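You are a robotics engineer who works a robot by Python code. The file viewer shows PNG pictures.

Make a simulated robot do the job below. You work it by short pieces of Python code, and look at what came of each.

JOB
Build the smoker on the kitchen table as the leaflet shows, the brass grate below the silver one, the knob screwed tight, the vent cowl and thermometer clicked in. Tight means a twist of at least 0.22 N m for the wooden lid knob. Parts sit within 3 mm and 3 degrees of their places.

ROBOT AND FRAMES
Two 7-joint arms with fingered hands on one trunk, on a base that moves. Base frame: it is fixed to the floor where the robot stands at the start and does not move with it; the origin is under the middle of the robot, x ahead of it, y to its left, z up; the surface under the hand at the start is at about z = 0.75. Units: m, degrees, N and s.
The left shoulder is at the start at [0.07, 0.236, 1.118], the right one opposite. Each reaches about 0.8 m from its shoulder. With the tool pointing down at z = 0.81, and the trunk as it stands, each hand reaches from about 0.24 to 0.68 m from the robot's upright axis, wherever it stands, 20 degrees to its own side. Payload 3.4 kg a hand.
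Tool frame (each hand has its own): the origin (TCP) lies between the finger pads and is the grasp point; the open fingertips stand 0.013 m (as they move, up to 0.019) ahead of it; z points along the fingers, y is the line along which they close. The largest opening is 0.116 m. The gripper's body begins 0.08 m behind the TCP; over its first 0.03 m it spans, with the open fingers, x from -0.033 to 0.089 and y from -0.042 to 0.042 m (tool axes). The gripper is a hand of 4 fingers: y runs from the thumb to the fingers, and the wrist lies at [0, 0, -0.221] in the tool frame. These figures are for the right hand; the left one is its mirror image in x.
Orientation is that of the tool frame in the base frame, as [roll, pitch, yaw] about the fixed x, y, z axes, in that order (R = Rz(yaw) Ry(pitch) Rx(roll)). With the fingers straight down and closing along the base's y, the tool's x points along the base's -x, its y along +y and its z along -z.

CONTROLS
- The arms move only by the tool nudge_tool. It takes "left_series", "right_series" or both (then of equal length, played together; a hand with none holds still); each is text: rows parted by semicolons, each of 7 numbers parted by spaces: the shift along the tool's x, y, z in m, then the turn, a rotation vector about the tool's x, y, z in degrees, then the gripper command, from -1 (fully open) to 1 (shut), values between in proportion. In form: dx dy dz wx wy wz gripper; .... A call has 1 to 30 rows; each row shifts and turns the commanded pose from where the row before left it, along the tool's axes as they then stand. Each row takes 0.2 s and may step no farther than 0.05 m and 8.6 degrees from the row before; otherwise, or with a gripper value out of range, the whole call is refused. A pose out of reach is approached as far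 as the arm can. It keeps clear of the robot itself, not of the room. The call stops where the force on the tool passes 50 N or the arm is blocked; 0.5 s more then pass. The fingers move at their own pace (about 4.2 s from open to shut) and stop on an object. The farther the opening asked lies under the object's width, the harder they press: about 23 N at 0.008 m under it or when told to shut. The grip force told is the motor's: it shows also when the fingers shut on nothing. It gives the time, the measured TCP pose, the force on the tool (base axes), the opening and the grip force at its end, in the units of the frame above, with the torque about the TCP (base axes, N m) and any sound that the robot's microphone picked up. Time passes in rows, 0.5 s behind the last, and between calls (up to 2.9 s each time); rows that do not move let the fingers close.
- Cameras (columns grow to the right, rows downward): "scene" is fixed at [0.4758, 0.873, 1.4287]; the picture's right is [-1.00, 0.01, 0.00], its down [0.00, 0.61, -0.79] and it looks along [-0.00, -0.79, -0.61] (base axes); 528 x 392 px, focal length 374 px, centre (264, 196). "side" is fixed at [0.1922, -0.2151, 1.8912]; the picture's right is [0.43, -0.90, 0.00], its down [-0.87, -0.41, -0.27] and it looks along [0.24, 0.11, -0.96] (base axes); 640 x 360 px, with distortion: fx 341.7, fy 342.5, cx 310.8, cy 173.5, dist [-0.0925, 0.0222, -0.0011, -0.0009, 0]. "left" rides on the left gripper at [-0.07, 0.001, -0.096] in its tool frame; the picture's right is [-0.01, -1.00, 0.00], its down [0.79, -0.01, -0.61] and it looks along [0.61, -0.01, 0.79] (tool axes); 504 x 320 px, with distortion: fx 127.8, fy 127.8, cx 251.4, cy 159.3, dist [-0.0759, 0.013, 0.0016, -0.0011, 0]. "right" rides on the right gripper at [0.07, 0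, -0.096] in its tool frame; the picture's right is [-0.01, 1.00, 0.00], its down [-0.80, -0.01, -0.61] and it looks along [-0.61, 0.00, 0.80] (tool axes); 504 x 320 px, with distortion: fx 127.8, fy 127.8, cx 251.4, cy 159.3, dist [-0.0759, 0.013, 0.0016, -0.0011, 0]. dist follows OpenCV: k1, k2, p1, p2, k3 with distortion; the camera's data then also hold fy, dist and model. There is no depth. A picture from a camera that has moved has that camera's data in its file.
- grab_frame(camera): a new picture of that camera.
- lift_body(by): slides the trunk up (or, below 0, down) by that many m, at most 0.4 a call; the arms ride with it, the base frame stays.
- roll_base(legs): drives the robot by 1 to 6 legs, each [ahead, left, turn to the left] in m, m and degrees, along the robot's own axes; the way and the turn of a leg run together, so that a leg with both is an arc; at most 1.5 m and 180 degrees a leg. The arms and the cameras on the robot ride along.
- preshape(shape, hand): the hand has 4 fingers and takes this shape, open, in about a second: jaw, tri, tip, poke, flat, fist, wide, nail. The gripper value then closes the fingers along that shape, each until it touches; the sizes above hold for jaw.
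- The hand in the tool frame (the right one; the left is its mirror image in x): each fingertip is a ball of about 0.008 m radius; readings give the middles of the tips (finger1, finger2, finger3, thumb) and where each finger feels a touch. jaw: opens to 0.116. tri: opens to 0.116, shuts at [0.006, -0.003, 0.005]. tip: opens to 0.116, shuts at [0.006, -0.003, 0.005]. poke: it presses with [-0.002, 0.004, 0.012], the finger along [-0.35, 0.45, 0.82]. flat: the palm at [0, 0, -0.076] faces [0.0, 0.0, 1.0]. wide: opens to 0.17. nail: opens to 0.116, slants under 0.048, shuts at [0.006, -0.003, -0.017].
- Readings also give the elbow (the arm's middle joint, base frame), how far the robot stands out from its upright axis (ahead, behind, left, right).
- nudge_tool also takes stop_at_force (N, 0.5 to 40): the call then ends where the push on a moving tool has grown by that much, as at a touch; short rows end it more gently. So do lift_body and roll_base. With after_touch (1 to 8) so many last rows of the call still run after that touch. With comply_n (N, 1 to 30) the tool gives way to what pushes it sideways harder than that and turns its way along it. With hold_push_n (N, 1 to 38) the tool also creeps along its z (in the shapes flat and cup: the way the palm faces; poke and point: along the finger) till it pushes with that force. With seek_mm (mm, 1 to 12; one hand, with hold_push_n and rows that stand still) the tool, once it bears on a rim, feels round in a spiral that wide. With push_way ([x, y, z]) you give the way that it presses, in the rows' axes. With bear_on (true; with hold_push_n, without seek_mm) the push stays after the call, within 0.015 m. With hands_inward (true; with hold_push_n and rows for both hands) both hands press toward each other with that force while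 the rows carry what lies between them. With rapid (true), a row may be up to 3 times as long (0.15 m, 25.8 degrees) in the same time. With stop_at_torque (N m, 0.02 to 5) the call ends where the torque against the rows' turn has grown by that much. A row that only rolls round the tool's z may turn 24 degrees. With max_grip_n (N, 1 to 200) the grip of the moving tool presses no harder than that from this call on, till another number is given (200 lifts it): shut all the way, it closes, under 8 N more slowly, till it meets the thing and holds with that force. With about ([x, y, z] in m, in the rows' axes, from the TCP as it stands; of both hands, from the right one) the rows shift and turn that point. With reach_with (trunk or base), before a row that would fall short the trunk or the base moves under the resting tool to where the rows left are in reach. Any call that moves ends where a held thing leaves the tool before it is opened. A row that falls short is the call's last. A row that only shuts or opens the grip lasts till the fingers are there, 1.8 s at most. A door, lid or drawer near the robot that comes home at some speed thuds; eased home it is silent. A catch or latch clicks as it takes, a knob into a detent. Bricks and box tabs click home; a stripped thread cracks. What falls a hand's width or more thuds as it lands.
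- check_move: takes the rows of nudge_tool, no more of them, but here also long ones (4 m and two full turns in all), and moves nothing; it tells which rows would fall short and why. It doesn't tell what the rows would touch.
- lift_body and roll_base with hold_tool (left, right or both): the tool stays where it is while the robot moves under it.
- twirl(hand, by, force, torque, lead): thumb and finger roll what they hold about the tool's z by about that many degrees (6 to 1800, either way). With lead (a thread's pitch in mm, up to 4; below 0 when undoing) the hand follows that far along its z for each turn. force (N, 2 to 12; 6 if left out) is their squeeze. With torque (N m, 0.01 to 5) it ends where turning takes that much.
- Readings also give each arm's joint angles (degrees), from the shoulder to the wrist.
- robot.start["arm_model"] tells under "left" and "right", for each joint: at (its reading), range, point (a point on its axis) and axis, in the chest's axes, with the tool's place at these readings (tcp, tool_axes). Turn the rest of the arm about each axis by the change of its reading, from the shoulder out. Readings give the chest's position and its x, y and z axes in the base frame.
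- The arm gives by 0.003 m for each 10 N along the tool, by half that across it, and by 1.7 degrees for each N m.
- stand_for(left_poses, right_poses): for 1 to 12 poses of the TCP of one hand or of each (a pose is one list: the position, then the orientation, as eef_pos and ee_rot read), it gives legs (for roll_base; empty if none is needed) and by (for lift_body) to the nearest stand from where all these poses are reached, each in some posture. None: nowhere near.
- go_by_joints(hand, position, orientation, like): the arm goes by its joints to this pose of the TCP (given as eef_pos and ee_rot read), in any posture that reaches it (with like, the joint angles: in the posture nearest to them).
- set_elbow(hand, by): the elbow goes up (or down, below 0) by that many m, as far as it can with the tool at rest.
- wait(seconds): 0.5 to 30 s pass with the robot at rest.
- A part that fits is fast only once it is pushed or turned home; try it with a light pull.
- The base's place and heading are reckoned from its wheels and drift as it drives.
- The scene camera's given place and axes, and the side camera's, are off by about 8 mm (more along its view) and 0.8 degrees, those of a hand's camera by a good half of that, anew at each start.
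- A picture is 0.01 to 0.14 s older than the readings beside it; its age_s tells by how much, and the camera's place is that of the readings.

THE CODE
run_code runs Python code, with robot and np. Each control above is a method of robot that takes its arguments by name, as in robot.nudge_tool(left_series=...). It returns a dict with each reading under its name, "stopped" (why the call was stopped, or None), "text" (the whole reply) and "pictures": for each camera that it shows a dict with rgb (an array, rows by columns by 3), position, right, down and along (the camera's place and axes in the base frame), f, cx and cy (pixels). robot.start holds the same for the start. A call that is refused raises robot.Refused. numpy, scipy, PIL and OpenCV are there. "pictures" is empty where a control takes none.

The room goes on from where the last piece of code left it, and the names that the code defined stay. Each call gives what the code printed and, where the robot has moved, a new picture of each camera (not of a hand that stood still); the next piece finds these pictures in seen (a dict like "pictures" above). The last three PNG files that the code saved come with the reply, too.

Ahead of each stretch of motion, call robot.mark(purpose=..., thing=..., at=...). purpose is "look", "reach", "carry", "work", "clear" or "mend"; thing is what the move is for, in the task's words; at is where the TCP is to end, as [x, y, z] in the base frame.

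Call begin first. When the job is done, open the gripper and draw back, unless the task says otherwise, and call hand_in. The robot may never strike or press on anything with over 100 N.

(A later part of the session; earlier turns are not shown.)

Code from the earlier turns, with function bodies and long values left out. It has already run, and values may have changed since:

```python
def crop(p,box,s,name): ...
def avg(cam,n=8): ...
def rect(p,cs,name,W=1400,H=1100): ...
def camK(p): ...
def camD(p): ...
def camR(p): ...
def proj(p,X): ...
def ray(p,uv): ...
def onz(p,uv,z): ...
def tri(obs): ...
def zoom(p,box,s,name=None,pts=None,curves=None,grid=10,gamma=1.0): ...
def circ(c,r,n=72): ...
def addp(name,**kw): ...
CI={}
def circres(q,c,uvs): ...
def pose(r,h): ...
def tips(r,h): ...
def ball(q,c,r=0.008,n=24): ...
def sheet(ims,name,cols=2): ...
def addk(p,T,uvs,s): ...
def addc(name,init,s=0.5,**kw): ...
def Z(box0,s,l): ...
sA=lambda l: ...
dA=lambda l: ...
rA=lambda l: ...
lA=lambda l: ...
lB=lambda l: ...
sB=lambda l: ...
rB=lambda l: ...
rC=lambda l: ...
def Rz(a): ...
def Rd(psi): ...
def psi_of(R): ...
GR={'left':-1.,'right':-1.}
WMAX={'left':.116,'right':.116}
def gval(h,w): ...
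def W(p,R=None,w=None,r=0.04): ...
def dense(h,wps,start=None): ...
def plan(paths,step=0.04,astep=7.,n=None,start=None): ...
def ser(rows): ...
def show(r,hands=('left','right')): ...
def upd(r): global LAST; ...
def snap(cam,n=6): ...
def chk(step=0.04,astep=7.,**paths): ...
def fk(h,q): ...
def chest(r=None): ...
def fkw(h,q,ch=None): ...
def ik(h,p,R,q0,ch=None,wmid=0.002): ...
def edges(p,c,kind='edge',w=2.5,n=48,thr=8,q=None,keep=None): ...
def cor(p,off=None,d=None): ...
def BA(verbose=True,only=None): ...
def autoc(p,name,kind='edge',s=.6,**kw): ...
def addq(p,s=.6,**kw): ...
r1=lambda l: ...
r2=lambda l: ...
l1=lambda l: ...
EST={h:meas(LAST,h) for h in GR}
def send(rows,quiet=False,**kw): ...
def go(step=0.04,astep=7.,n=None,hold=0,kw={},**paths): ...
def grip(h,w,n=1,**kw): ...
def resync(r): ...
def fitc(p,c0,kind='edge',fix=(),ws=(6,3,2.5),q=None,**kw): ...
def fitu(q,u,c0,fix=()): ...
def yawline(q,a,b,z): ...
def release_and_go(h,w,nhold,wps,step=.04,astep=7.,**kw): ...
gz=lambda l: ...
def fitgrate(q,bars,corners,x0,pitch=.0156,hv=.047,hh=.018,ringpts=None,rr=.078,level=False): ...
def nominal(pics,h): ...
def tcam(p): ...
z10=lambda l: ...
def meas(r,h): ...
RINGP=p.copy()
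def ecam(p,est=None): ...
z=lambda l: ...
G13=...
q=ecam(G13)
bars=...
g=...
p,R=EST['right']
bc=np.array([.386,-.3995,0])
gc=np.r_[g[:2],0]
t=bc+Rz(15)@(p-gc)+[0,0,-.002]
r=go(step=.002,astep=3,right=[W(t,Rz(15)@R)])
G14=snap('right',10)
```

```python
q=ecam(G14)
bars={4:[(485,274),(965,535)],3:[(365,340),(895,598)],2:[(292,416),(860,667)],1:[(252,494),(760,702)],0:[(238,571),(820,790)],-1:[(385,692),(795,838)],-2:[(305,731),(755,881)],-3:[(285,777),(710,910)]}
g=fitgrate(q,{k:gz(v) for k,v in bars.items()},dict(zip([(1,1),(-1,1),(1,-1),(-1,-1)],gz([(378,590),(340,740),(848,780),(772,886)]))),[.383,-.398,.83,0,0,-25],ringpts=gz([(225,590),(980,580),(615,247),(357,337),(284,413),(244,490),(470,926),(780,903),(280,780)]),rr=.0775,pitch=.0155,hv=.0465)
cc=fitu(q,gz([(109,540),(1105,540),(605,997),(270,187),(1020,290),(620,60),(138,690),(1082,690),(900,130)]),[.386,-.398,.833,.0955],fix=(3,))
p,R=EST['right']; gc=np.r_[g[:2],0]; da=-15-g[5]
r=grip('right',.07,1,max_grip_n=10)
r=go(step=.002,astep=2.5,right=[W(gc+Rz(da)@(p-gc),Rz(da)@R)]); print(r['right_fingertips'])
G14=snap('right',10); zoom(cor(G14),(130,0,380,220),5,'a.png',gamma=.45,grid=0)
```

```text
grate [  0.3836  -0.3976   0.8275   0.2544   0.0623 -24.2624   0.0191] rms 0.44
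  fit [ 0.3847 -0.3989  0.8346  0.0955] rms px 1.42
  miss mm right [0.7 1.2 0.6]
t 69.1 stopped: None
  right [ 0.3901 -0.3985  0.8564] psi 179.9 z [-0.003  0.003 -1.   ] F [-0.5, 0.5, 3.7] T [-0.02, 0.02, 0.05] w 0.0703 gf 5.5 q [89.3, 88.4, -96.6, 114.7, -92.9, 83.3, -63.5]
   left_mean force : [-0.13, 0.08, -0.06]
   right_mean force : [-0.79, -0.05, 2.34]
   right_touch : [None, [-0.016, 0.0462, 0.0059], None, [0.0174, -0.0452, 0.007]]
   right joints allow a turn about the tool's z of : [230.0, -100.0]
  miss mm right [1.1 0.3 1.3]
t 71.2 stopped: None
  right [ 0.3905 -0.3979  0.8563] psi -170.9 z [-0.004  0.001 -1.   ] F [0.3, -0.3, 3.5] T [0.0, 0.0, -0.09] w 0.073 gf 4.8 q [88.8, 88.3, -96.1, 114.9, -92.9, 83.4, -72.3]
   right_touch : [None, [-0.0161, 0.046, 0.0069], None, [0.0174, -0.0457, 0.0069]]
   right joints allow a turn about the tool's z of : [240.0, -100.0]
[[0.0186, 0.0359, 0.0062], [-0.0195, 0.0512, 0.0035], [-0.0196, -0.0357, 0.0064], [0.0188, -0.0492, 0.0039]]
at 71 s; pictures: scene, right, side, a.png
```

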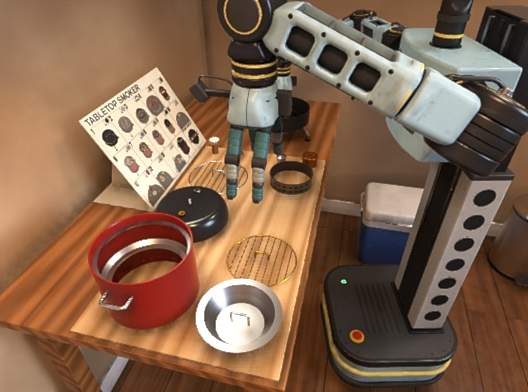

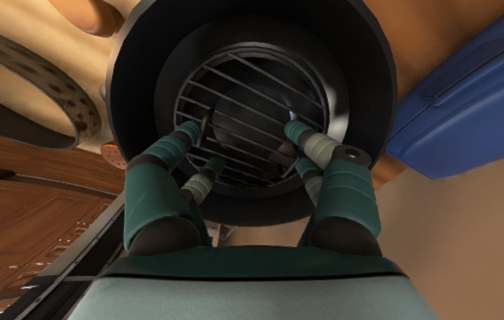

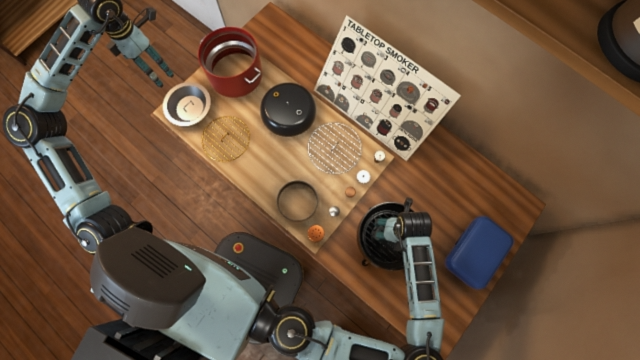

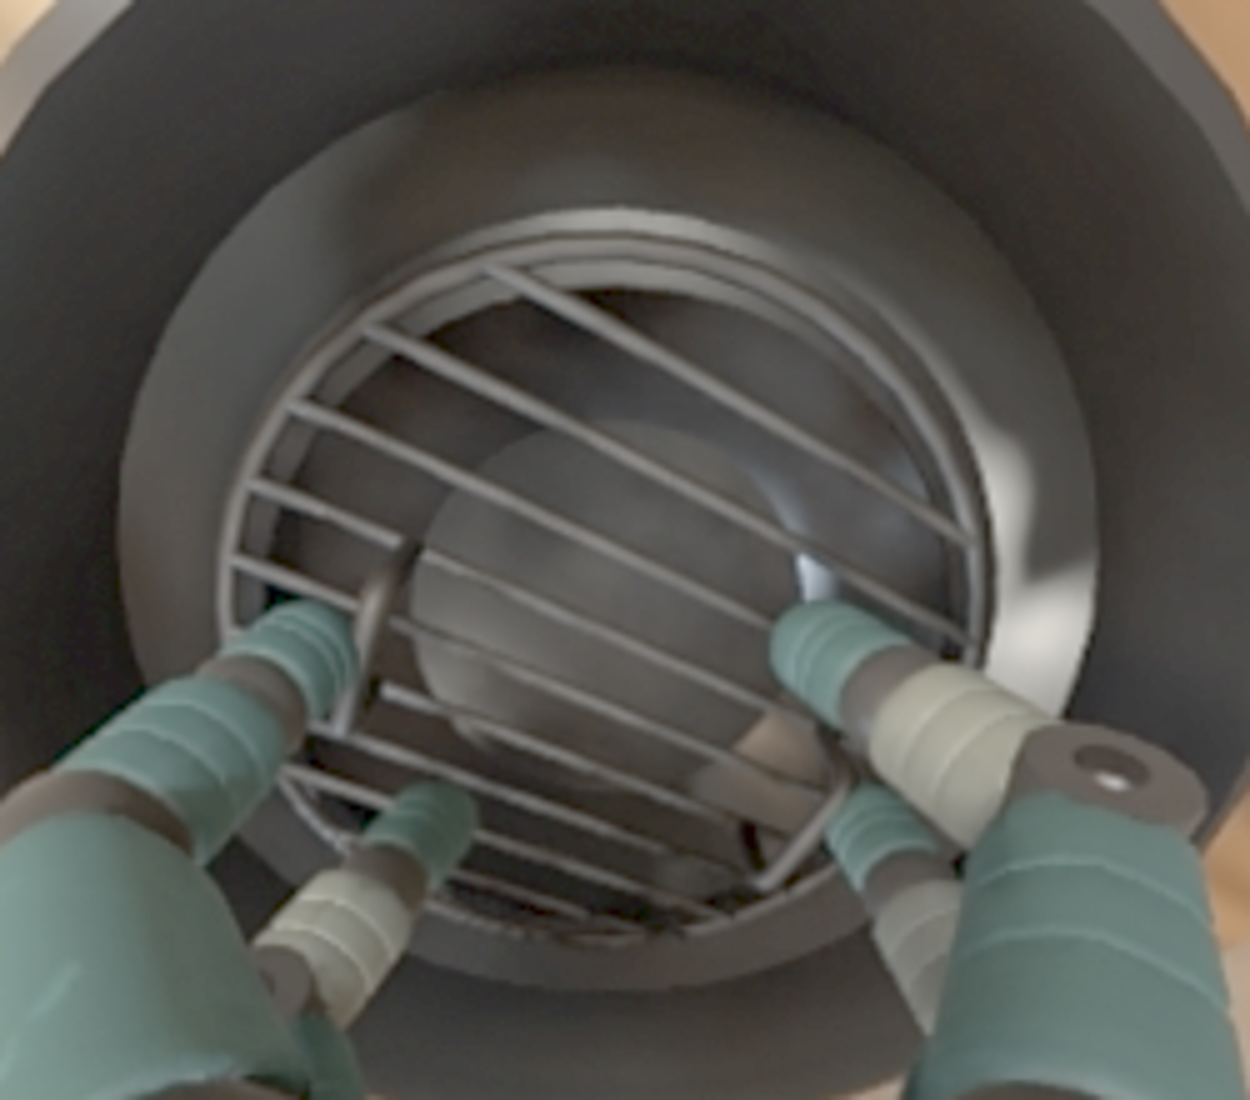

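```python
q=ecam(G14)
bars={4:[(493,270),(963,540)],3:[(370,331),(968,640)],2:[(297,407),(768,627)],1:[(255,485),(760,704)],0:[(238,562),(815,793)],-1:[(388,690),(790,840)],-2:[(315,728),(750,884)],-3:[(288,770),(715,916)]}
g=fitgrate(q,{k:gz(v) for k,v in bars.items()},dict(zip([(1,1),(-1,1),(1,-1),(-1,-1)],gz([(382,583),(342,730),(843,782),(765,886)]))),[.383,-.398,.83,0,0,-15],ringpts=gz([(227,590),(978,580),(615,243),(363,327),(289,404),(247,481),(470,923),(790,893),(280,770)]),rr=.0775,pitch=.0155,hv=.0465)
cc=fitu(q,gz([(118,530),(1100,540),(605,992),(270,195),(1020,295),(620,62),(148,690),(1075,690),(900,140)]),[.386,-.398,.833,.0955],fix=(3,))
ci=fitu(q,gz([(271,560),(610,287),(430,333),(790,326),(330,428),(948,590)]),[.386,-.398,.8256,.0709],fix=(3,))
```

```text
grate [  0.3842  -0.3971   0.8277  -0.1668  -0.3514 -16.1559   0.0184] rms 0.46
  fit [ 0.3855 -0.3988  0.8331  0.0955] rms px 1.10
  fit [ 0.387  -0.3987  0.8248  0.0709] rms px 0.61
at 71 s; pictures: none, as the robot has not moved
```

```python
p,R=EST['right']
r=go(step=.002,astep=2,right=[W(p+[.0022,-.0018,0],Rz(1.2)@R)])
G15=snap('right',10); zoom(cor(G15),(160,20,350,200),7,'a.png',gamma=.45,grid=0)
```

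```text
miss mm right [-0.3 -0.1  1.5]
t 72.6 stopped: None
  right [ 0.3918 -0.4006  0.8577] psi -169.6 z [-0.001  0.007 -1.   ] F [-1.9, 1.3, 5.5] T [0.08, 0.03, -0.05] w 0.0774 gf 5.2 q [88.8, 88.0, -95.9, 114.0, -92.5, 83.5, -74.4]
   right_touch : [None, [-0.0162, 0.045, 0.0067], None, [0.0168, -0.0469, 0.0082]]
   right joints allow a turn about the tool's z of : [240.0, -90.0]
at 73 s; pictures: scene, right, side, a.png
```

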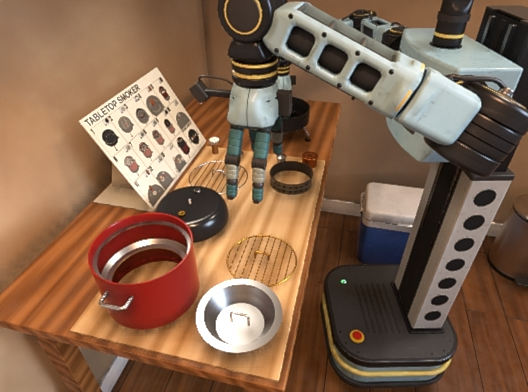

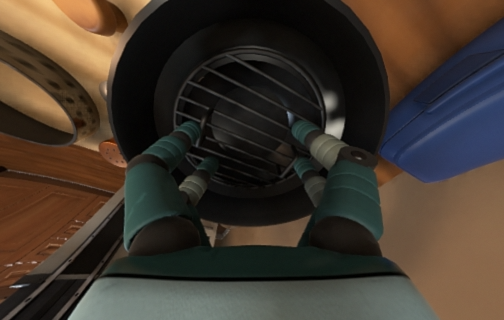

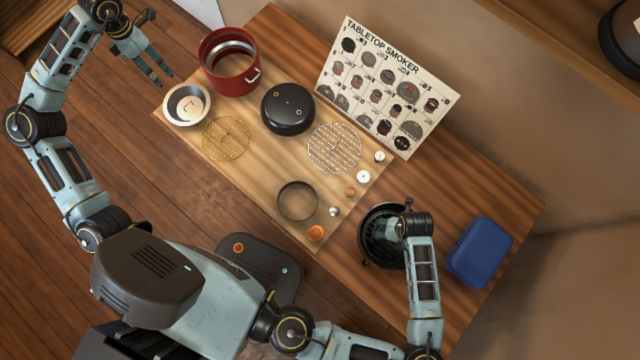

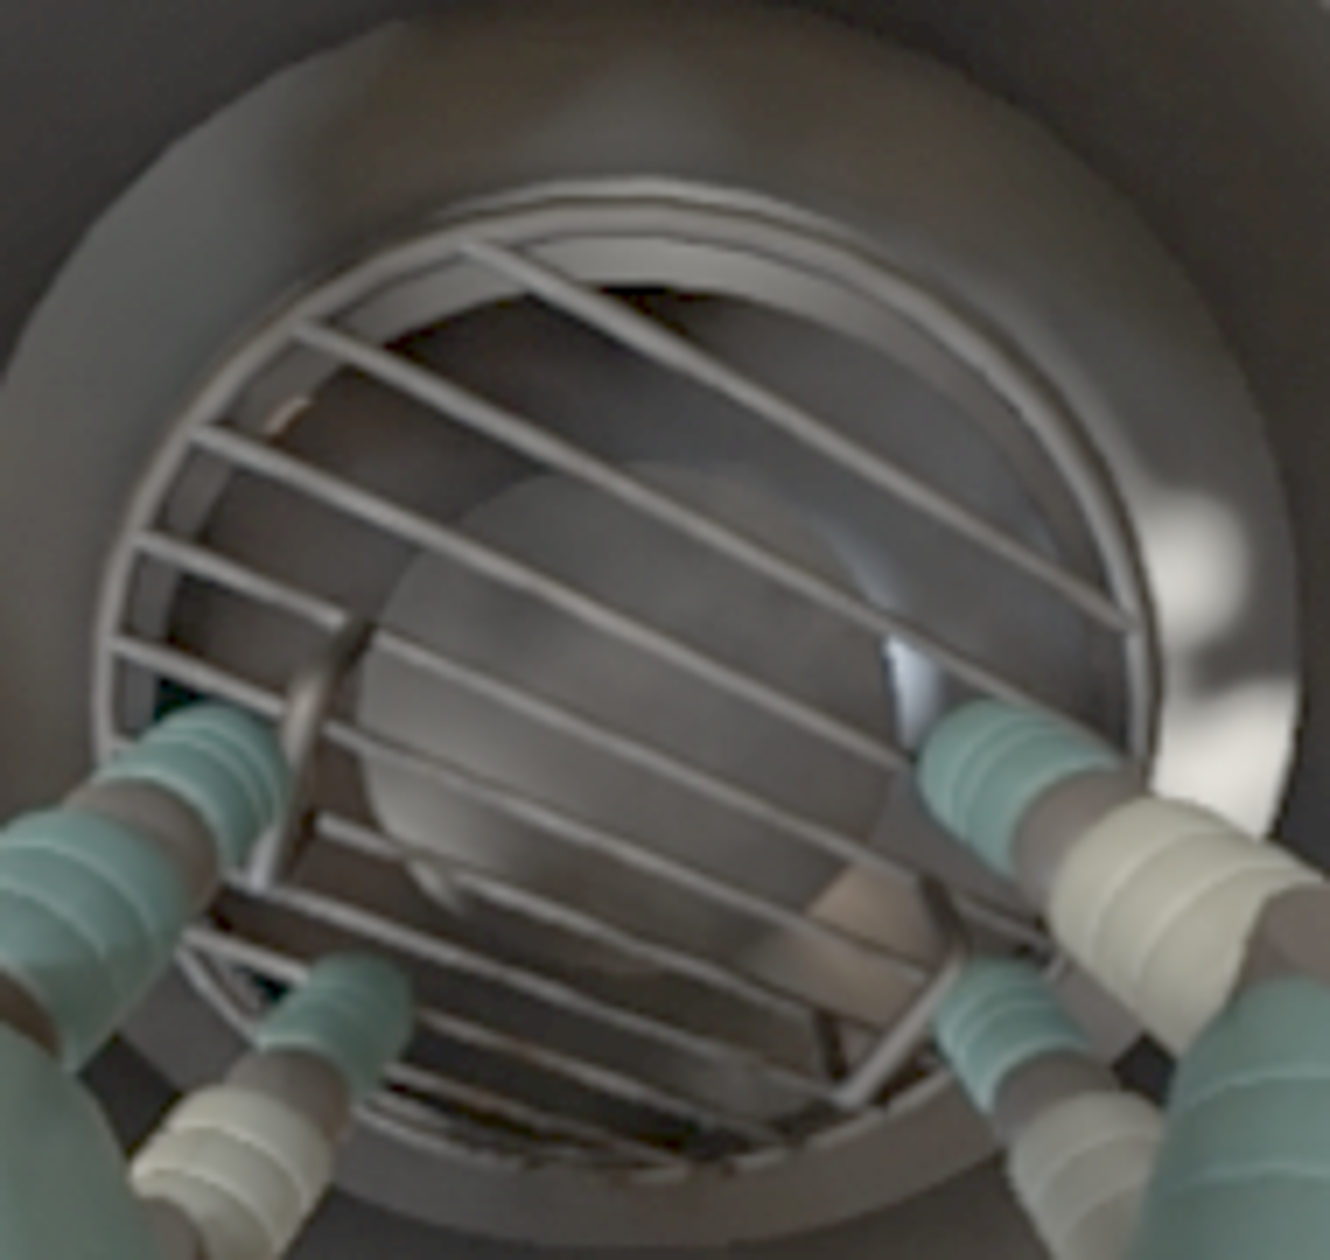

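```python
r=grip('right',.108,1); print(r['right_fingertips'])
p,R=EST['right']
robot.mark(purpose='clear',thing='charcoal grate',at=[p[0],p[1],.9])
r=go(step=.02,right=[W([p[0],p[1],.895],R,.116)])
G16=snap('right',12); zoom(cor(G16),(160,20,350,185),7,'a.png',gamma=.45,grid=0)
```

```text
miss mm right [-0.2 -0.3  1.4]
t 74.9 stopped: None
  right [ 0.3918 -0.4008  0.8582] psi -169.6 z [-0.001  0.007 -1.   ] F [-0.1, -0.1, 0.3] T [-0.01, -0.01, -0.04] w 0.1075 gf 0.1 q [88.8, 88.2, -95.7, 114.2, -92.5, 83.7, -74.3]
   left_mean force : [0.29, 0.01, 0.01]
   right_mean force : [-0.06, -0.04, 1.81]
   right joints allow a turn about the tool's z of : [240.0, -90.0]
[[0.0191, 0.0612, 0.0054], [-0.0191, 0.0625, 0.0044], [-0.0194, -0.0621, 0.0048], [0.0189, -0.0621, 0.0045]]
  miss mm right [ 0.  -1.  -3.6]
t 76.3 stopped: None
  right [ 0.3919 -0.4008  0.8917] psi -169.6 z [-0.001  0.007 -1.   ] F [0.1, 1.2, 0.1] T [0.01, -0.01, 0.01] w 0.115 gf 0.1 q [91.2, 88.8, -92.0, 114.8, -90.0, 89.1, -74.4]
   right joints allow a turn about the tool's z of : [240.0, -90.0]
at 76 s; pictures: scene, right, side, a.png
```

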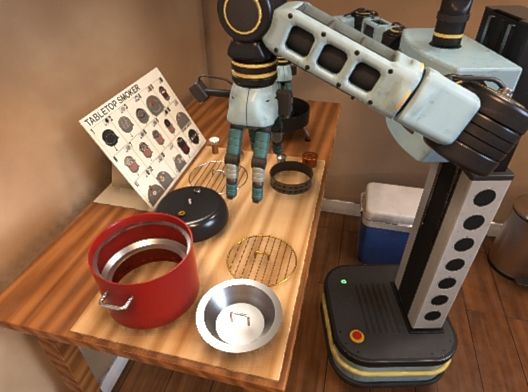

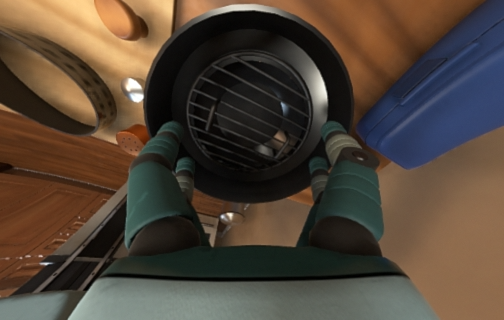

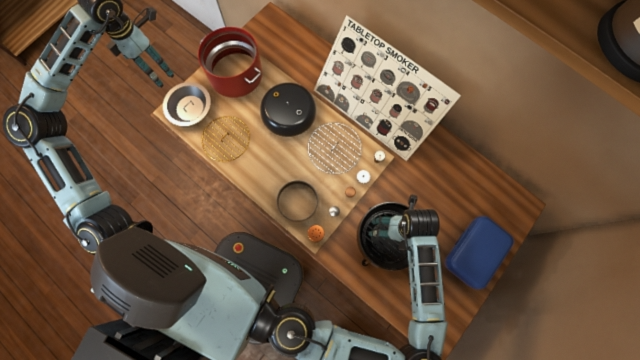

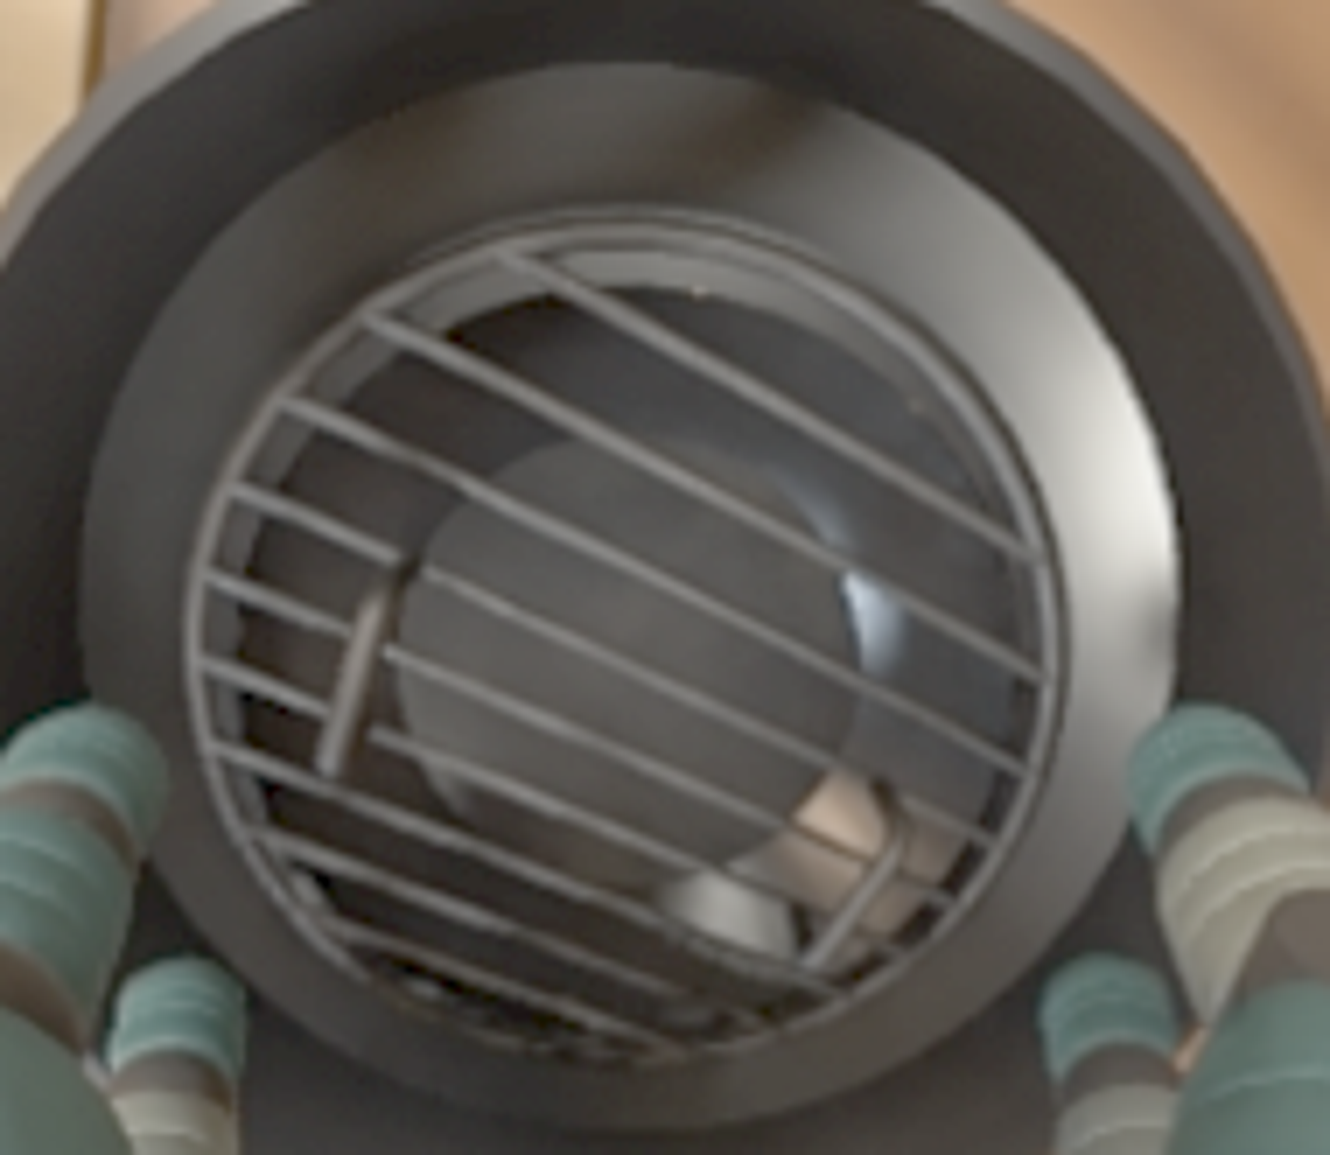

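```python
q=ecam(G16)
bars={4:[(507,260),(1025,553)],3:[(375,320),(1035,677)],2:[(287,403),(1020,772)],1:[(235,490),(985,843)],0:[(210,578),(945,906)],-1:[(205,664),(660,853)],-2:[(215,748),(830,993)],-3:[(260,834),(700,1012)],-4:[(335,928),(650,1050)]}
g=fitgrate(q,{k:z(v) for k,v in bars.items()},dict(zip([(1,1),(-1,1),(1,-1),(-1,-1)],z([(380,597),(326,768),(900,838),(815,964)]))),[.383,-.398,.83,0,0,-15],ringpts=z([(194,640),(1048,640),(625,233),(366,315),(277,398),(226,486),(250,830),(322,935),(955,908),(1028,775),(720,1047),(900,335)]),rr=.0775,pitch=.0155,hv=.0465)
cc=fitu(q,z([(80,580),(1184,570),(630,1130),(630,60),(210,245),(1050,250),(160,868),(1095,875),(900,1070)]),[.386,-.398,.833,.0955],fix=(3,))
ci=fitu(q,z([(238,640),(630,286),(450,332),(820,338),(310,440),(310,878),(1012,690),(985,805)]),[.386,-.398,.8256,.0709],fix=(3,))
cb,u,e=fitc(G16,np.r_[CI['bowl'][:3],.0995],fix=(2,),ws=(3,2),q=q,keep=lambda u,a:u[1]<120 or 205<u[0]<295); print(cb,e,len(u))
if np.linalg.norm(g[:2]-(cc[:2]+ci[:2])/2)<.002 and abs(g[5]+15)<2:
    robot.mark(purpose='reach',thing='charcoal ring',at=[RINGP[0],RINGP[1],.779])
    r=go(right=[W([.389,-.385,.925],None,r=.03),W([RINGP[0],RINGP[1],.91],180,r=.07),W([RINGP[0],RINGP[1],.825],180)])
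    r=upd(robot.preshape(shape='wide',hand='right')); WMAX['right']=.17; GR['right']=-1
    r=go(step=.015,right=[W([RINGP[0],RINGP[1],.777],180,.152)])
    if not r['stopped'] and not r.get('right_touch'):
        r=grip('right',0,2,max_grip_n=12); print(r['right_fingertips'])
```

```text
grate [  0.3853  -0.397    0.8295  -0.2301  -0.733  -15.5282   0.0184] rms 0.45
  fit [ 0.386  -0.3989  0.8352  0.0955] rms px 0.46
  fit [ 0.3863 -0.3977  0.828   0.0709] rms px 0.32
[ 0.3848 -0.3984  0.8742  0.1006] 0.15753311430298939 29
  miss mm right [ 2.   0.8 -0.9]
t 79.9 stopped: None
  right [ 0.3737 -0.0897  0.8245] psi -179.8 z [ 0.    -0.009 -1.   ] F [0.2, 0.0, -0.3] T [0.01, 0.04, 0.01] w 0.115 gf 0.0 q [85.0, 38.1, -98.5, 119.3, -99.2, 82.2, -8.2]
   right joints allow a turn about the tool's z of : [180.0, -160.0]
  miss mm right [-2.5 -0.2 -1.8]
t 82.4 stopped: None
  right [ 0.3687 -0.0915  0.7758] psi -179.7 z [-0.002 -0.009 -1.   ] F [0.0, 0.2, 0.3] T [0.0, -0.01, 0.01] w 0.1545 gf 0.0 q [80.1, 37.0, -102.4, 116.7, -105.8, 77.7, -8.0]
   right joints allow a turn about the tool's z of : [200.0, -160.0]
  miss mm right [-1.5  0.4  0.6]
t 83.9 stopped: None
  right [ 0.3691 -0.0903  0.7775] psi -179.6 z [ 0.002 -0.007 -1.   ] F [-0.6, 0.5, 4.7] T [-0.07, -0.09, 0.01] w 0.1412 gf 11.4 q [80.2, 37.0, -102.3, 116.9, -105.8, 77.9, -7.9]
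   left_mean force : [0.28, -0.05, 0.21]
   right_mean force : [-0.17, 0.43, 1.89]
   right_touch : [[0.0168, 0.0667, -0.018], [-0.0157, 0.0661, -0.0171], [-0.0171, -0.0613, -0.019], [0.0179, -0.0636, -0.0185]]
   right joints allow a turn about the tool's z of : [200.0, -160.0]
[[0.0192, 0.0786, -0.0029], [-0.0195, 0.0773, -0.0027], [-0.0188, -0.0733, 0.0002], [0.019, -0.0757, -0.0024]]
at 84 s; pictures: scene, right, side
```

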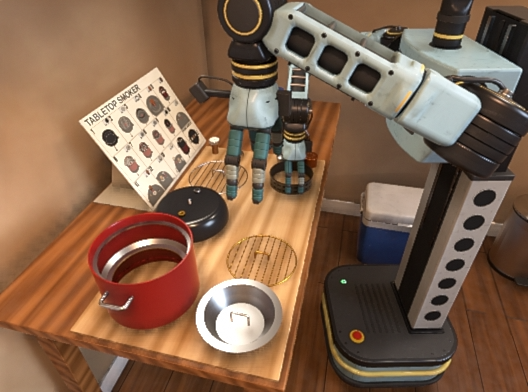

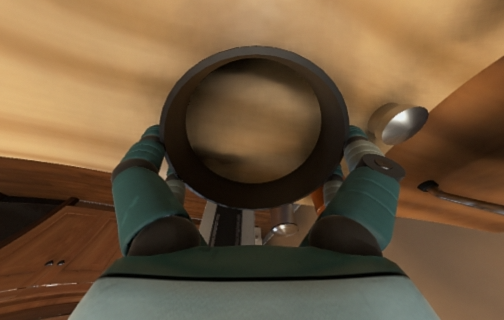

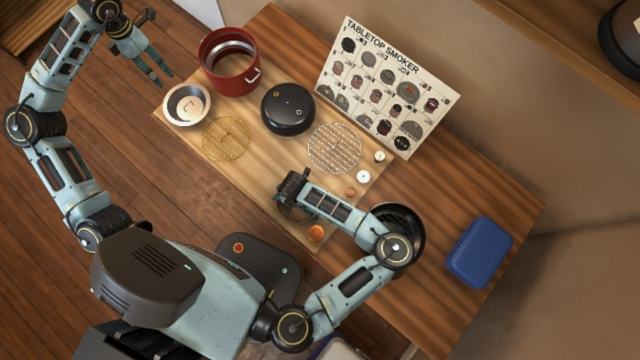

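```python
robot.mark(purpose='carry',thing='charcoal ring onto the charcoal grate',at=[.384,-.397,.849])
p,R=EST['right']
r=go(step=.03,right=[W([p[0],p[1],.93],180,r=.1),W([.383,-.397,.94],180,r=.035),W([.383,-.397,.865],180)])
G17=snap('right',12); zoom(cor(G17),(85,0,425,235),4,'a.png',gamma=.45,grid=0)
```

```text
miss mm right [-13.  295.6  11.6]
t 85.7 stopped: stopped in row 5 (right hand): the held thing left the tool; the commanded pose is now the measured one
  right [ 0.3697 -0.102   0.8769] psi 179.8 z [ 0.002  0.002 -1.   ] F [-0.3, -1.0, -0.1] T [0.0, -0.02, -0.01] w 0.0788 gf 0.0 q [90.6, 42.0, -94.1, 123.5, -92.0, 86.5, -8.3]
   right joints allow a turn about the tool's z of : [180.0, -160.0]
   stopped in row 5 (right hand) : the held thing left the tool; the commanded pose is now the measured one
at 88 s; pictures: scene, right, side, a.png
```

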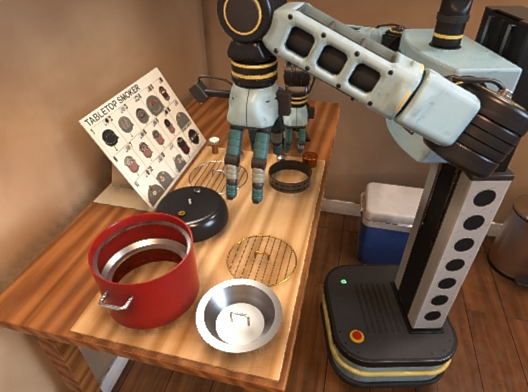

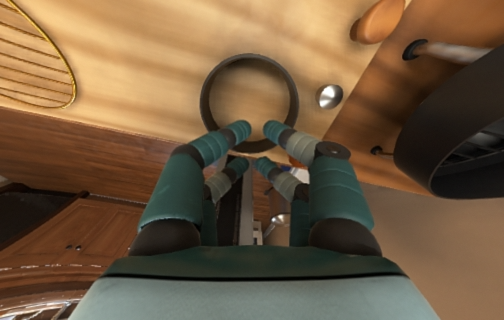

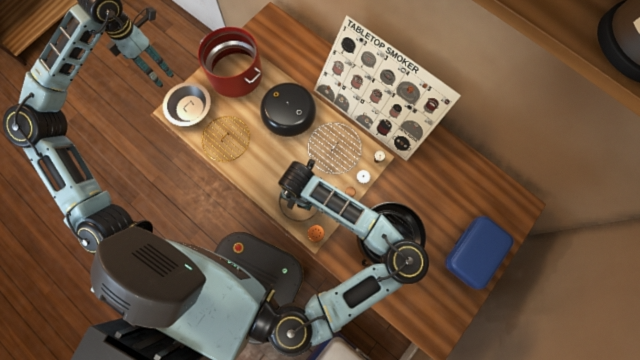

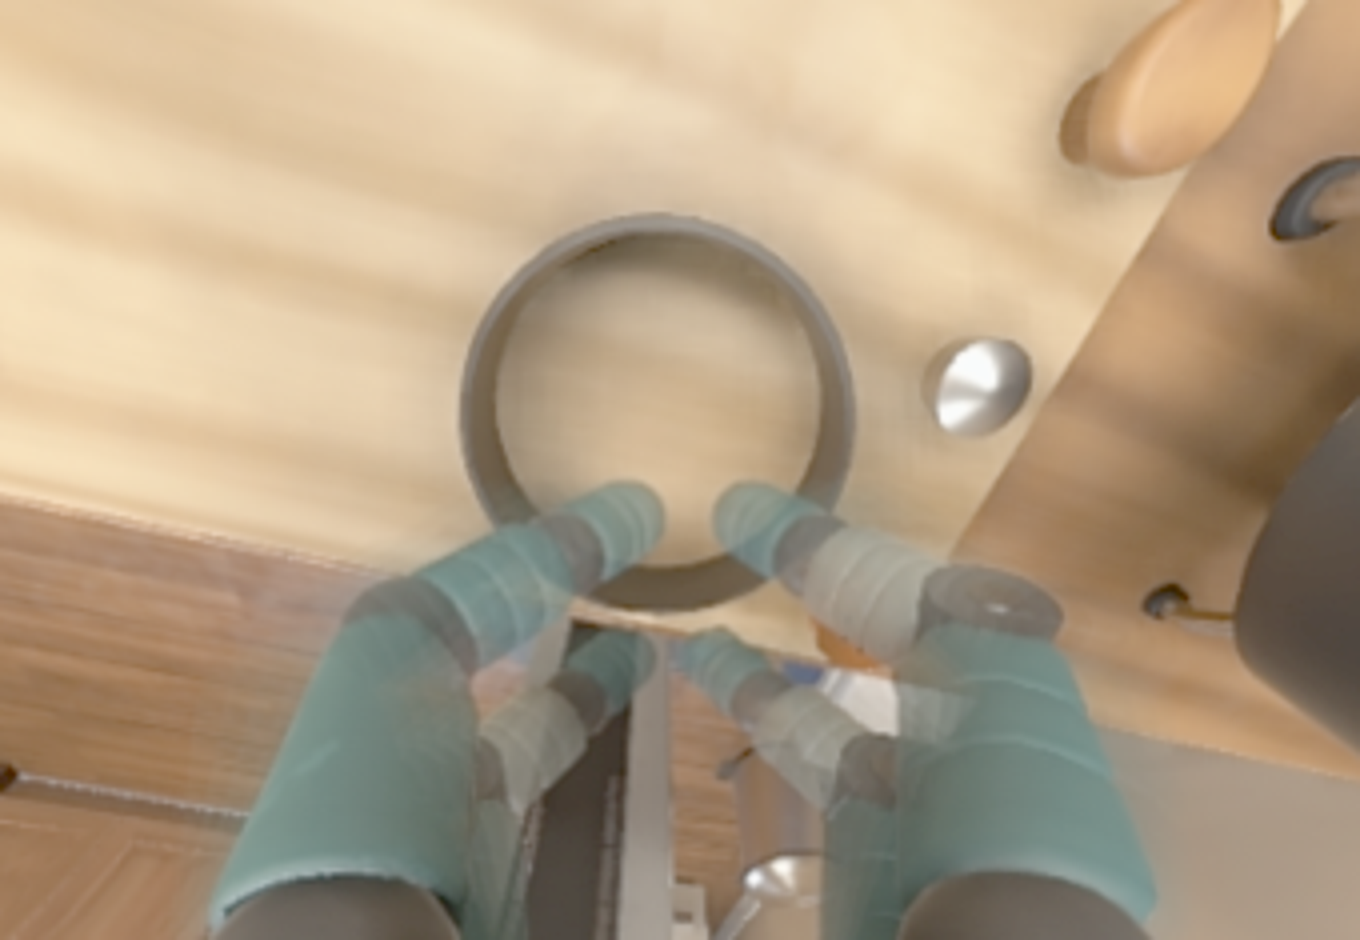

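```python
robot.mark(purpose='mend',thing='charcoal ring, gripped again after it slipped',at=[.378,-.095,.786])
r=upd(robot.preshape(shape='wide',hand='right')); GR['right']=-1; EST['right']=meas(r,'right')
G17=snap('right',6); q=ecam(G17); z4=lambda l:Z((85,0),4,l)
c=fitu(q,z4([(459,415),(859,415),(657,210),(655,612),(515,270),(800,270),(515,555),(800,555)]),[.378,-.095,.794,.067],fix=(2,))
c,u,e=fitc(G17,c,fix=(2,),ws=(1.5,1.2),q=q); print(c,e,len(u))
r=go(step=.02,right=[W([c[0],c[1],.82],180,.154),W([c[0],c[1],.786],180,.154)])
G18=snap('right',6); q=ecam(G18)
c2,u,e=fitc(G18,np.r_[c[:3],.0666],fix=(3,),ws=(5,3,2),q=q,thr=15,keep=lambda u,a:u[1]<118 or (u[1]>185 and 195<u[0]<310)); p,R=EST['right']; print(c2,e,len(u),R.T@(c2[:3]-p))
zoom(q,(140,35,370,215),5,'a.png',gamma=.6,grid=0,curves=[circ(c2[:3],c2[3])])
```

```text
fit [ 0.3775 -0.0984  0.794   0.0667] rms px 0.31
[ 0.377  -0.0981  0.794   0.0664] 0.0909121763362438 48
  miss mm right [ 0.2 -0.3 -0. ]
t 91.5 stopped: None
  right [ 0.3771 -0.0985  0.786 ] psi 179.8 z [ 0.  0. -1.] F [-1.2, 0.2, 1.1] T [0.0, 0.01, -0.01] w 0.1552 gf 0.0 q [81.2, 39.0, -101.3, 117.2, -104.3, 78.3, -9.6]
   right joints allow a turn about the tool's z of : [200.0, -160.0]
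[ 0.3762 -0.0979  0.7921  0.0666] 0.21019466972571238 29 [-0.0008 -0.0004 -0.0061]
at 91 s; pictures: scene, right, side, a.png
```

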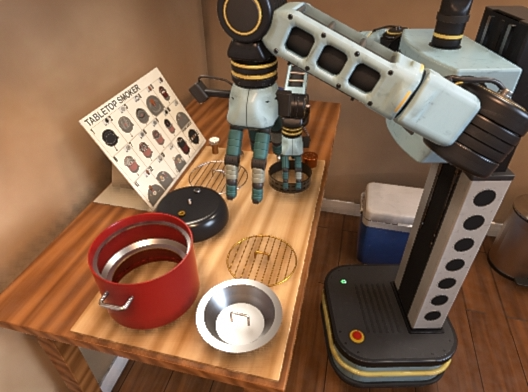

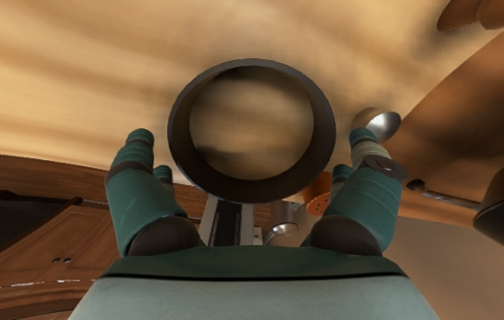

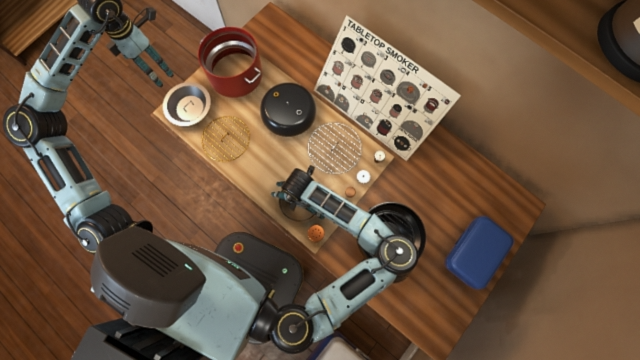

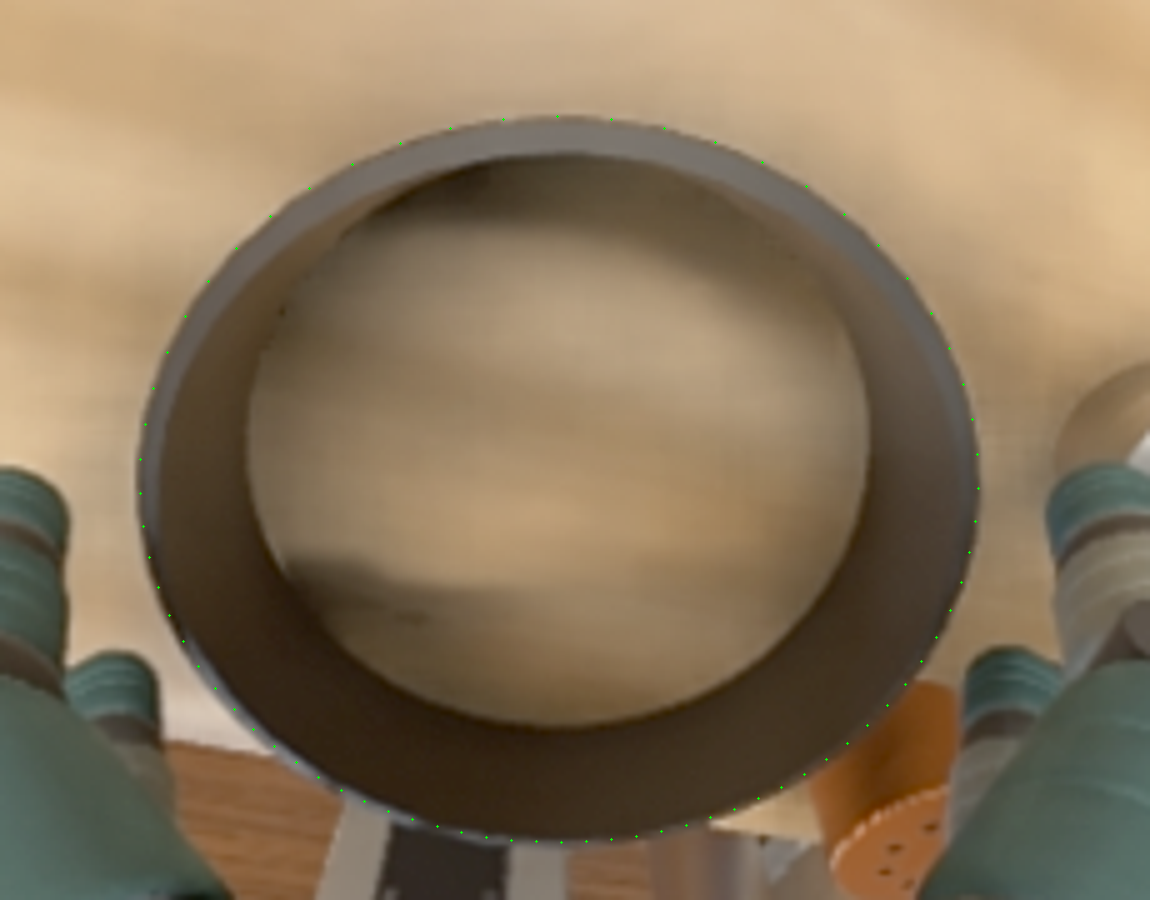

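```python
r=grip('right',.11,2,max_grip_n=12); print(r['right_fingertips'])
robot.mark(purpose='carry',thing='charcoal ring onto the charcoal grate',at=[.386,-.398,.857])
p,R=EST['right']
r=go(step=.012,right=[W([p[0],p[1],.806],180)]); print(r['right_fingertips'])
tz=[t[2] for t in r.get('right_touch',[]) if t]
G19=snap('right',4); q=ecam(G19); p,R=EST['right']
kr=lambda u,a:u[1]<118 or (u[1]>185 and 195<u[0]<310)
c2,u,e=fitc(G19,np.r_[p+[0,0,.006],.0666],fix=(3,),ws=(5,3,2),q=q,thr=15,keep=kr); print(e,len(u),R.T@(c2[:3]-p))
```

```text
miss mm right [ 0.1 -0.3  0.2]
t 92.6 stopped: None
  right [ 0.3769 -0.0986  0.7863] psi -180.0 z [ 0.002  0.003 -1.   ] F [0.2, 0.6, 2.5] T [0.02, 0.03, 0.03] w 0.1333 gf 11.8 q [81.3, 39.1, -101.2, 117.2, -104.2, 78.2, -9.8]
   left_mean force : [-0.04, 0.06, -0.23]
   right_mean force : [-0.11, 0.23, 0.71]
   right_touch : [[0.0171, 0.0624, -0.0077], [-0.0178, 0.0642, -0.0075], [-0.0171, -0.0643, -0.0078], [0.018, -0.064, -0.0079]]
   right joints allow a turn about the tool's z of : [200.0, -160.0]
[[0.0191, 0.0711, 0.001], [-0.0181, 0.0718, 0.0015], [-0.0184, -0.0725, 0.0015], [0.0187, -0.072, 0.0013]]
  miss mm right [1.3 1.  0.7]
t 93.8 stopped: None
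  right [ 0.3786 -0.0969  0.8069] psi -180.0 z [ 0.003  0.002 -1.   ] F [0.7, 1.1, -1.2] T [0.03, 0.02, -0.03] w 0.1329 gf 12.0 q [83.0, 39.6, -99.5, 118.5, -101.8, 80.3, -9.5]
   right_touch : [[0.0176, 0.0633, -0.0081], [-0.0172, 0.0635, -0.008], [-0.0174, -0.0633, -0.0079], [0.0183, -0.0633, -0.0081]]
   right joints allow a turn about the tool's z of : [180.0, -160.0]
[[0.0191, 0.0711, 0.001], [-0.0181, 0.0718, 0.0015], [-0.0184, -0.0725, 0.0015], [0.0187, -0.072, 0.0013]]
0.14685964169092225 29 [-0.0008  0.0003 -0.0065]
at 94 s; pictures: scene, right, side
```

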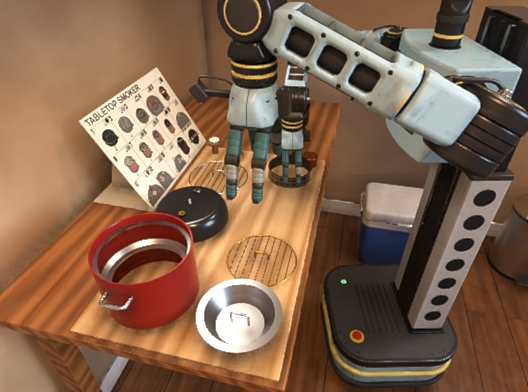

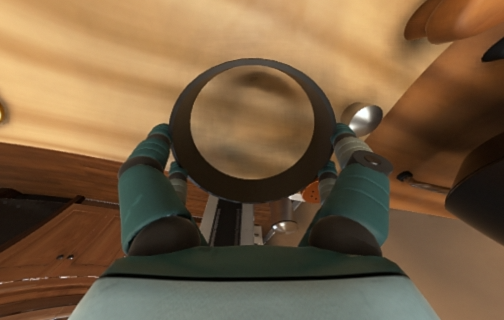

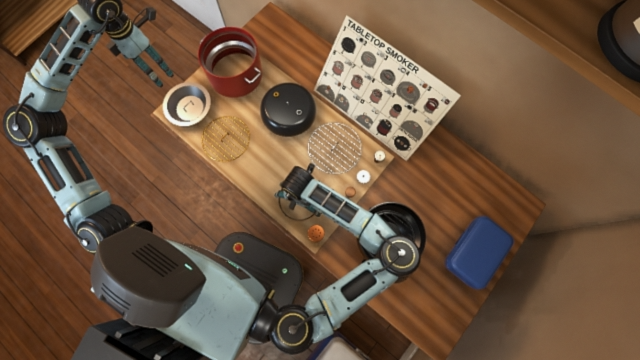

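```python
r=go(step=.025,right=[W([p[0],p[1]-.01,.935],180,r=.09),W([.386,-.398,.94],180,r=.03),W([.386,-.398,.868],180)])
G20=snap('right',12); zoom(cor(G20),(85,0,425,235),4,'a.png',gamma=.45,grid=0)
```

```text
miss mm right [-0.6 -1.   1.6]
t 99.3 stopped: None
  right [ 0.3855 -0.3998  0.8708] psi -180.0 z [ 0.    -0.002 -1.   ] F [0.4, -0.3, -1.6] T [0.01, -0.02, 0.01] w 0.1325 gf 12.2 q [84.1, 89.8, -89.0, 116.5, -92.4, 85.5, -63.1]
   right_touch : [[0.0173, 0.0632, -0.0076], [-0.0175, 0.0642, -0.0076], [-0.0168, -0.0638, -0.0078], [0.0181, -0.0643, -0.0066]]
   right joints allow a turn about the tool's z of : [230.0, -100.0]
at 99 s; pictures: scene, right, side, a.png
```

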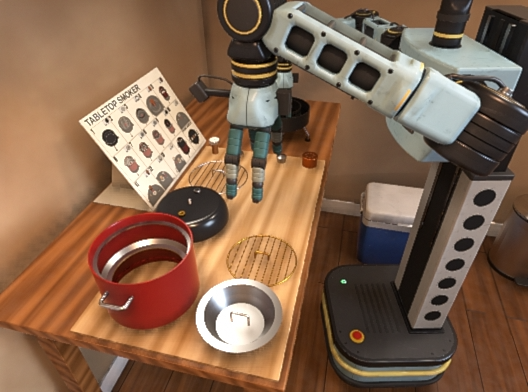

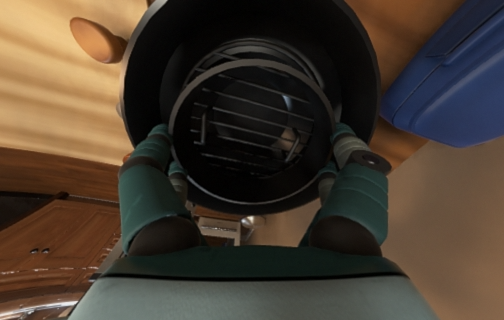

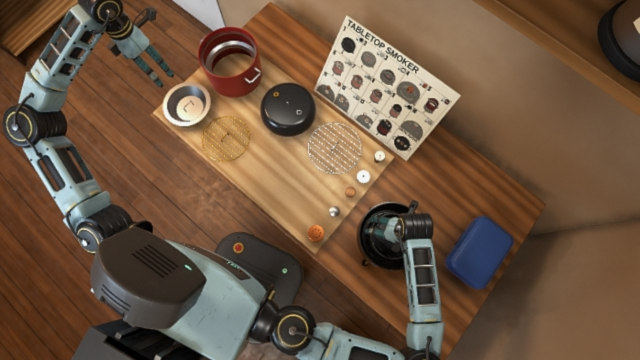

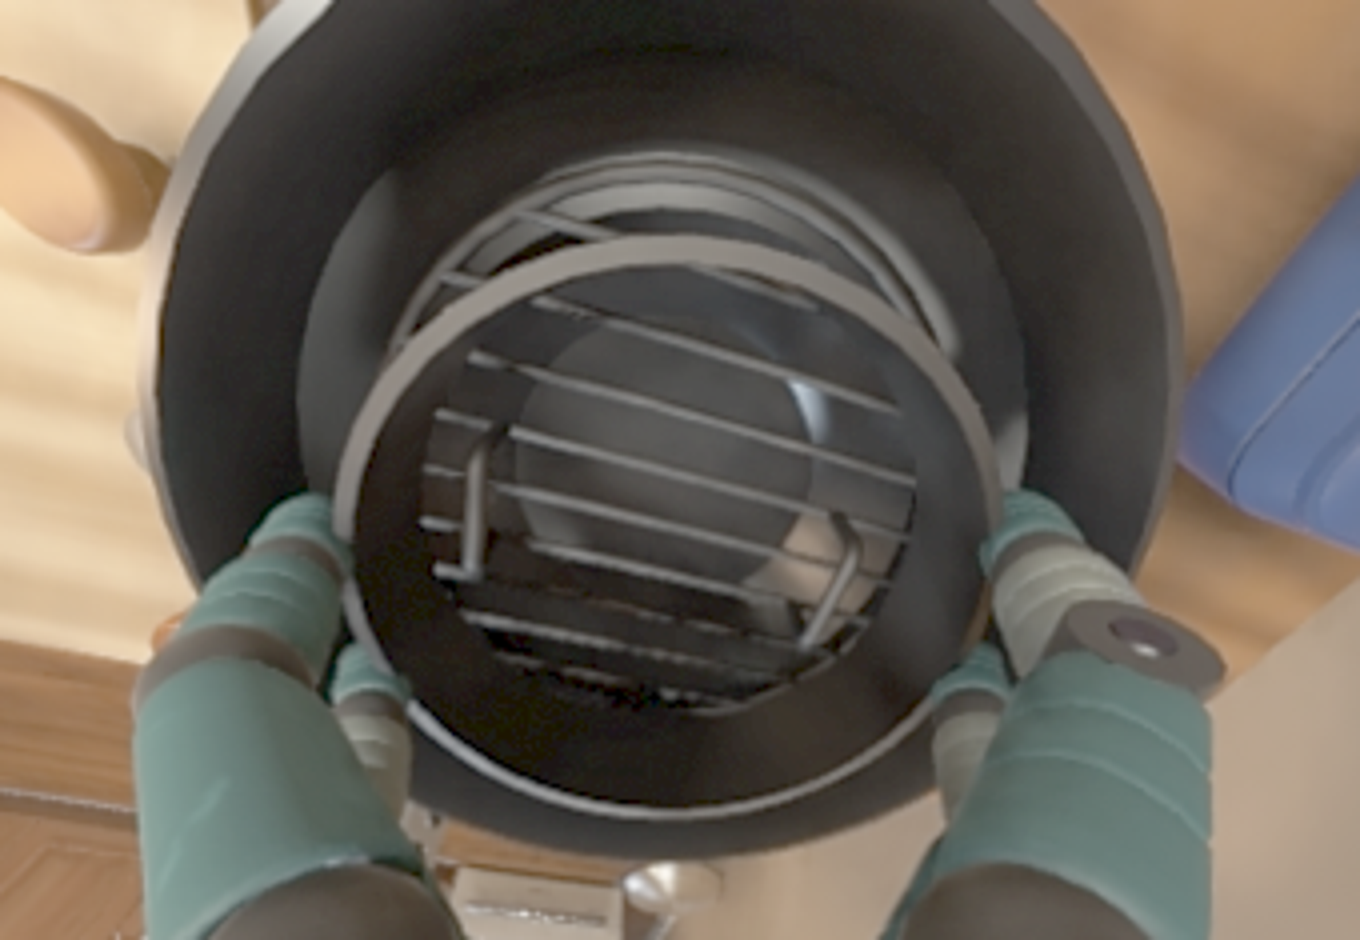

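```python
q=ecam(G20); p,R=EST['right']
ub=z4([(138,380),(1186,380),(280,0),(1035,0),(175,160),(1143,160),(665,862),(450,820),(900,810),(192,592),(1140,580)])
ur_=z4([(333,520),(1003,510),(668,233),(668,821),(430,325),(905,320),(408,712),(920,715)])
cb=fitu(q,ub,[.386,-.398,.8735,.1],fix=(2,)); cr_=fitu(q,ur_,[.386,-.398,p[2]+.0065,.0666],fix=(2,))
cb2=fitu(q,ub,[.386,-.398,.8735,.100],fix=(3,)); cr2=fitu(q,ur_,[.386,-.398,p[2]+.0065,.0666],fix=(3,))
bars={3:[(450,277),(895,411)],2:[(475,358),(910,483)],1:[(440,414),(905,538)],0:[(430,470),(888,584)],-1:[(425,523),(865,623)],-2:[(440,571),(820,655)]}
g=fitgrate(q,{k:z4(v) for k,v in bars.items()},dict(zip([(1,1),(-1,1),(1,-1),(-1,-1)],z4([(479,452),(471,573),(854,548),(808,644)]))),[.383,-.398,.83,0,0,-15],ringpts=z4([(660,174),(515,210),(443,273),(395,345),(830,222),(915,318)]),rr=.0775,pitch=.0155,hv=.0465,level=True)
```

```text
fit [ 0.3857 -0.3974  0.8735  0.099 ] rms px 0.46
  fit [ 0.3844 -0.3982  0.8752  0.0668] rms px 0.57
  fit [ 0.385  -0.3974  0.8727  0.1   ] rms px 0.46
  fit [ 0.3846 -0.3982  0.8754  0.0666] rms px 0.57
grate [  0.3859  -0.3969   0.8283  -0.0002  -0.0037 -15.4235   0.0181] rms 0.34
at 99 s; pictures: none, as the robot has not moved
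```

```python
r=go(step=.004,right=[W(p+[.001,.0009,-.004],R,r=.002),W(p+[.001,.0009,-.014],R)],kw=dict(stop_at_force=2.5))
G21=snap('right',12); q=ecam(G21); p,R=EST['right']
cb,u,e=fitc(G21,[.386,-.3975,.8735,.0995],fix=(2,),ws=(4,2.5),q=q,thr=15,keep=lambda u,a:u[1]<140 or 200<u[0]<305); print(cb,e,len(u))
zoom(q,(85,0,425,235),4,'a.png',gamma=.45,grid=0,curves=[circ(cb[:3],cb[3]),circ([cb[0],cb[1],p[2]+.0065],.0666)])
```

```text
miss mm right [-1.1  1.4  4. ]
t 101.2 stopped: stopped in row 7 (right hand): the force on the tool changed by as much as was asked; the commanded pose now lies on the row's line, as far along as the tool got
  right [ 0.3856 -0.397   0.8582] psi -179.9 z [-0.  0. -1.] F [-0.7, -0.3, -1.3] T [0.01, 0.01, 0.02] w 0.132 gf 11.6 q [82.7, 89.2, -89.7, 116.4, -93.3, 83.6, -62.6]
   right_touch : [[0.017, 0.0633, -0.0084], [-0.0183, 0.0645, -0.0081], [-0.0169, -0.0636, -0.008], [0.0184, -0.0639, -0.0069]]
   right joints allow a turn about the tool's z of : [230.0, -110.0]
   stopped in row 7 (right hand) : the force on the tool changed by as much as was asked; the commanded pose now lies on the row's line, as far along as the tool got
[ 0.3844 -0.3982  0.8735  0.1003] 0.14114696124222514 20
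at 101 s; pictures: scene, right, side, a.png
```

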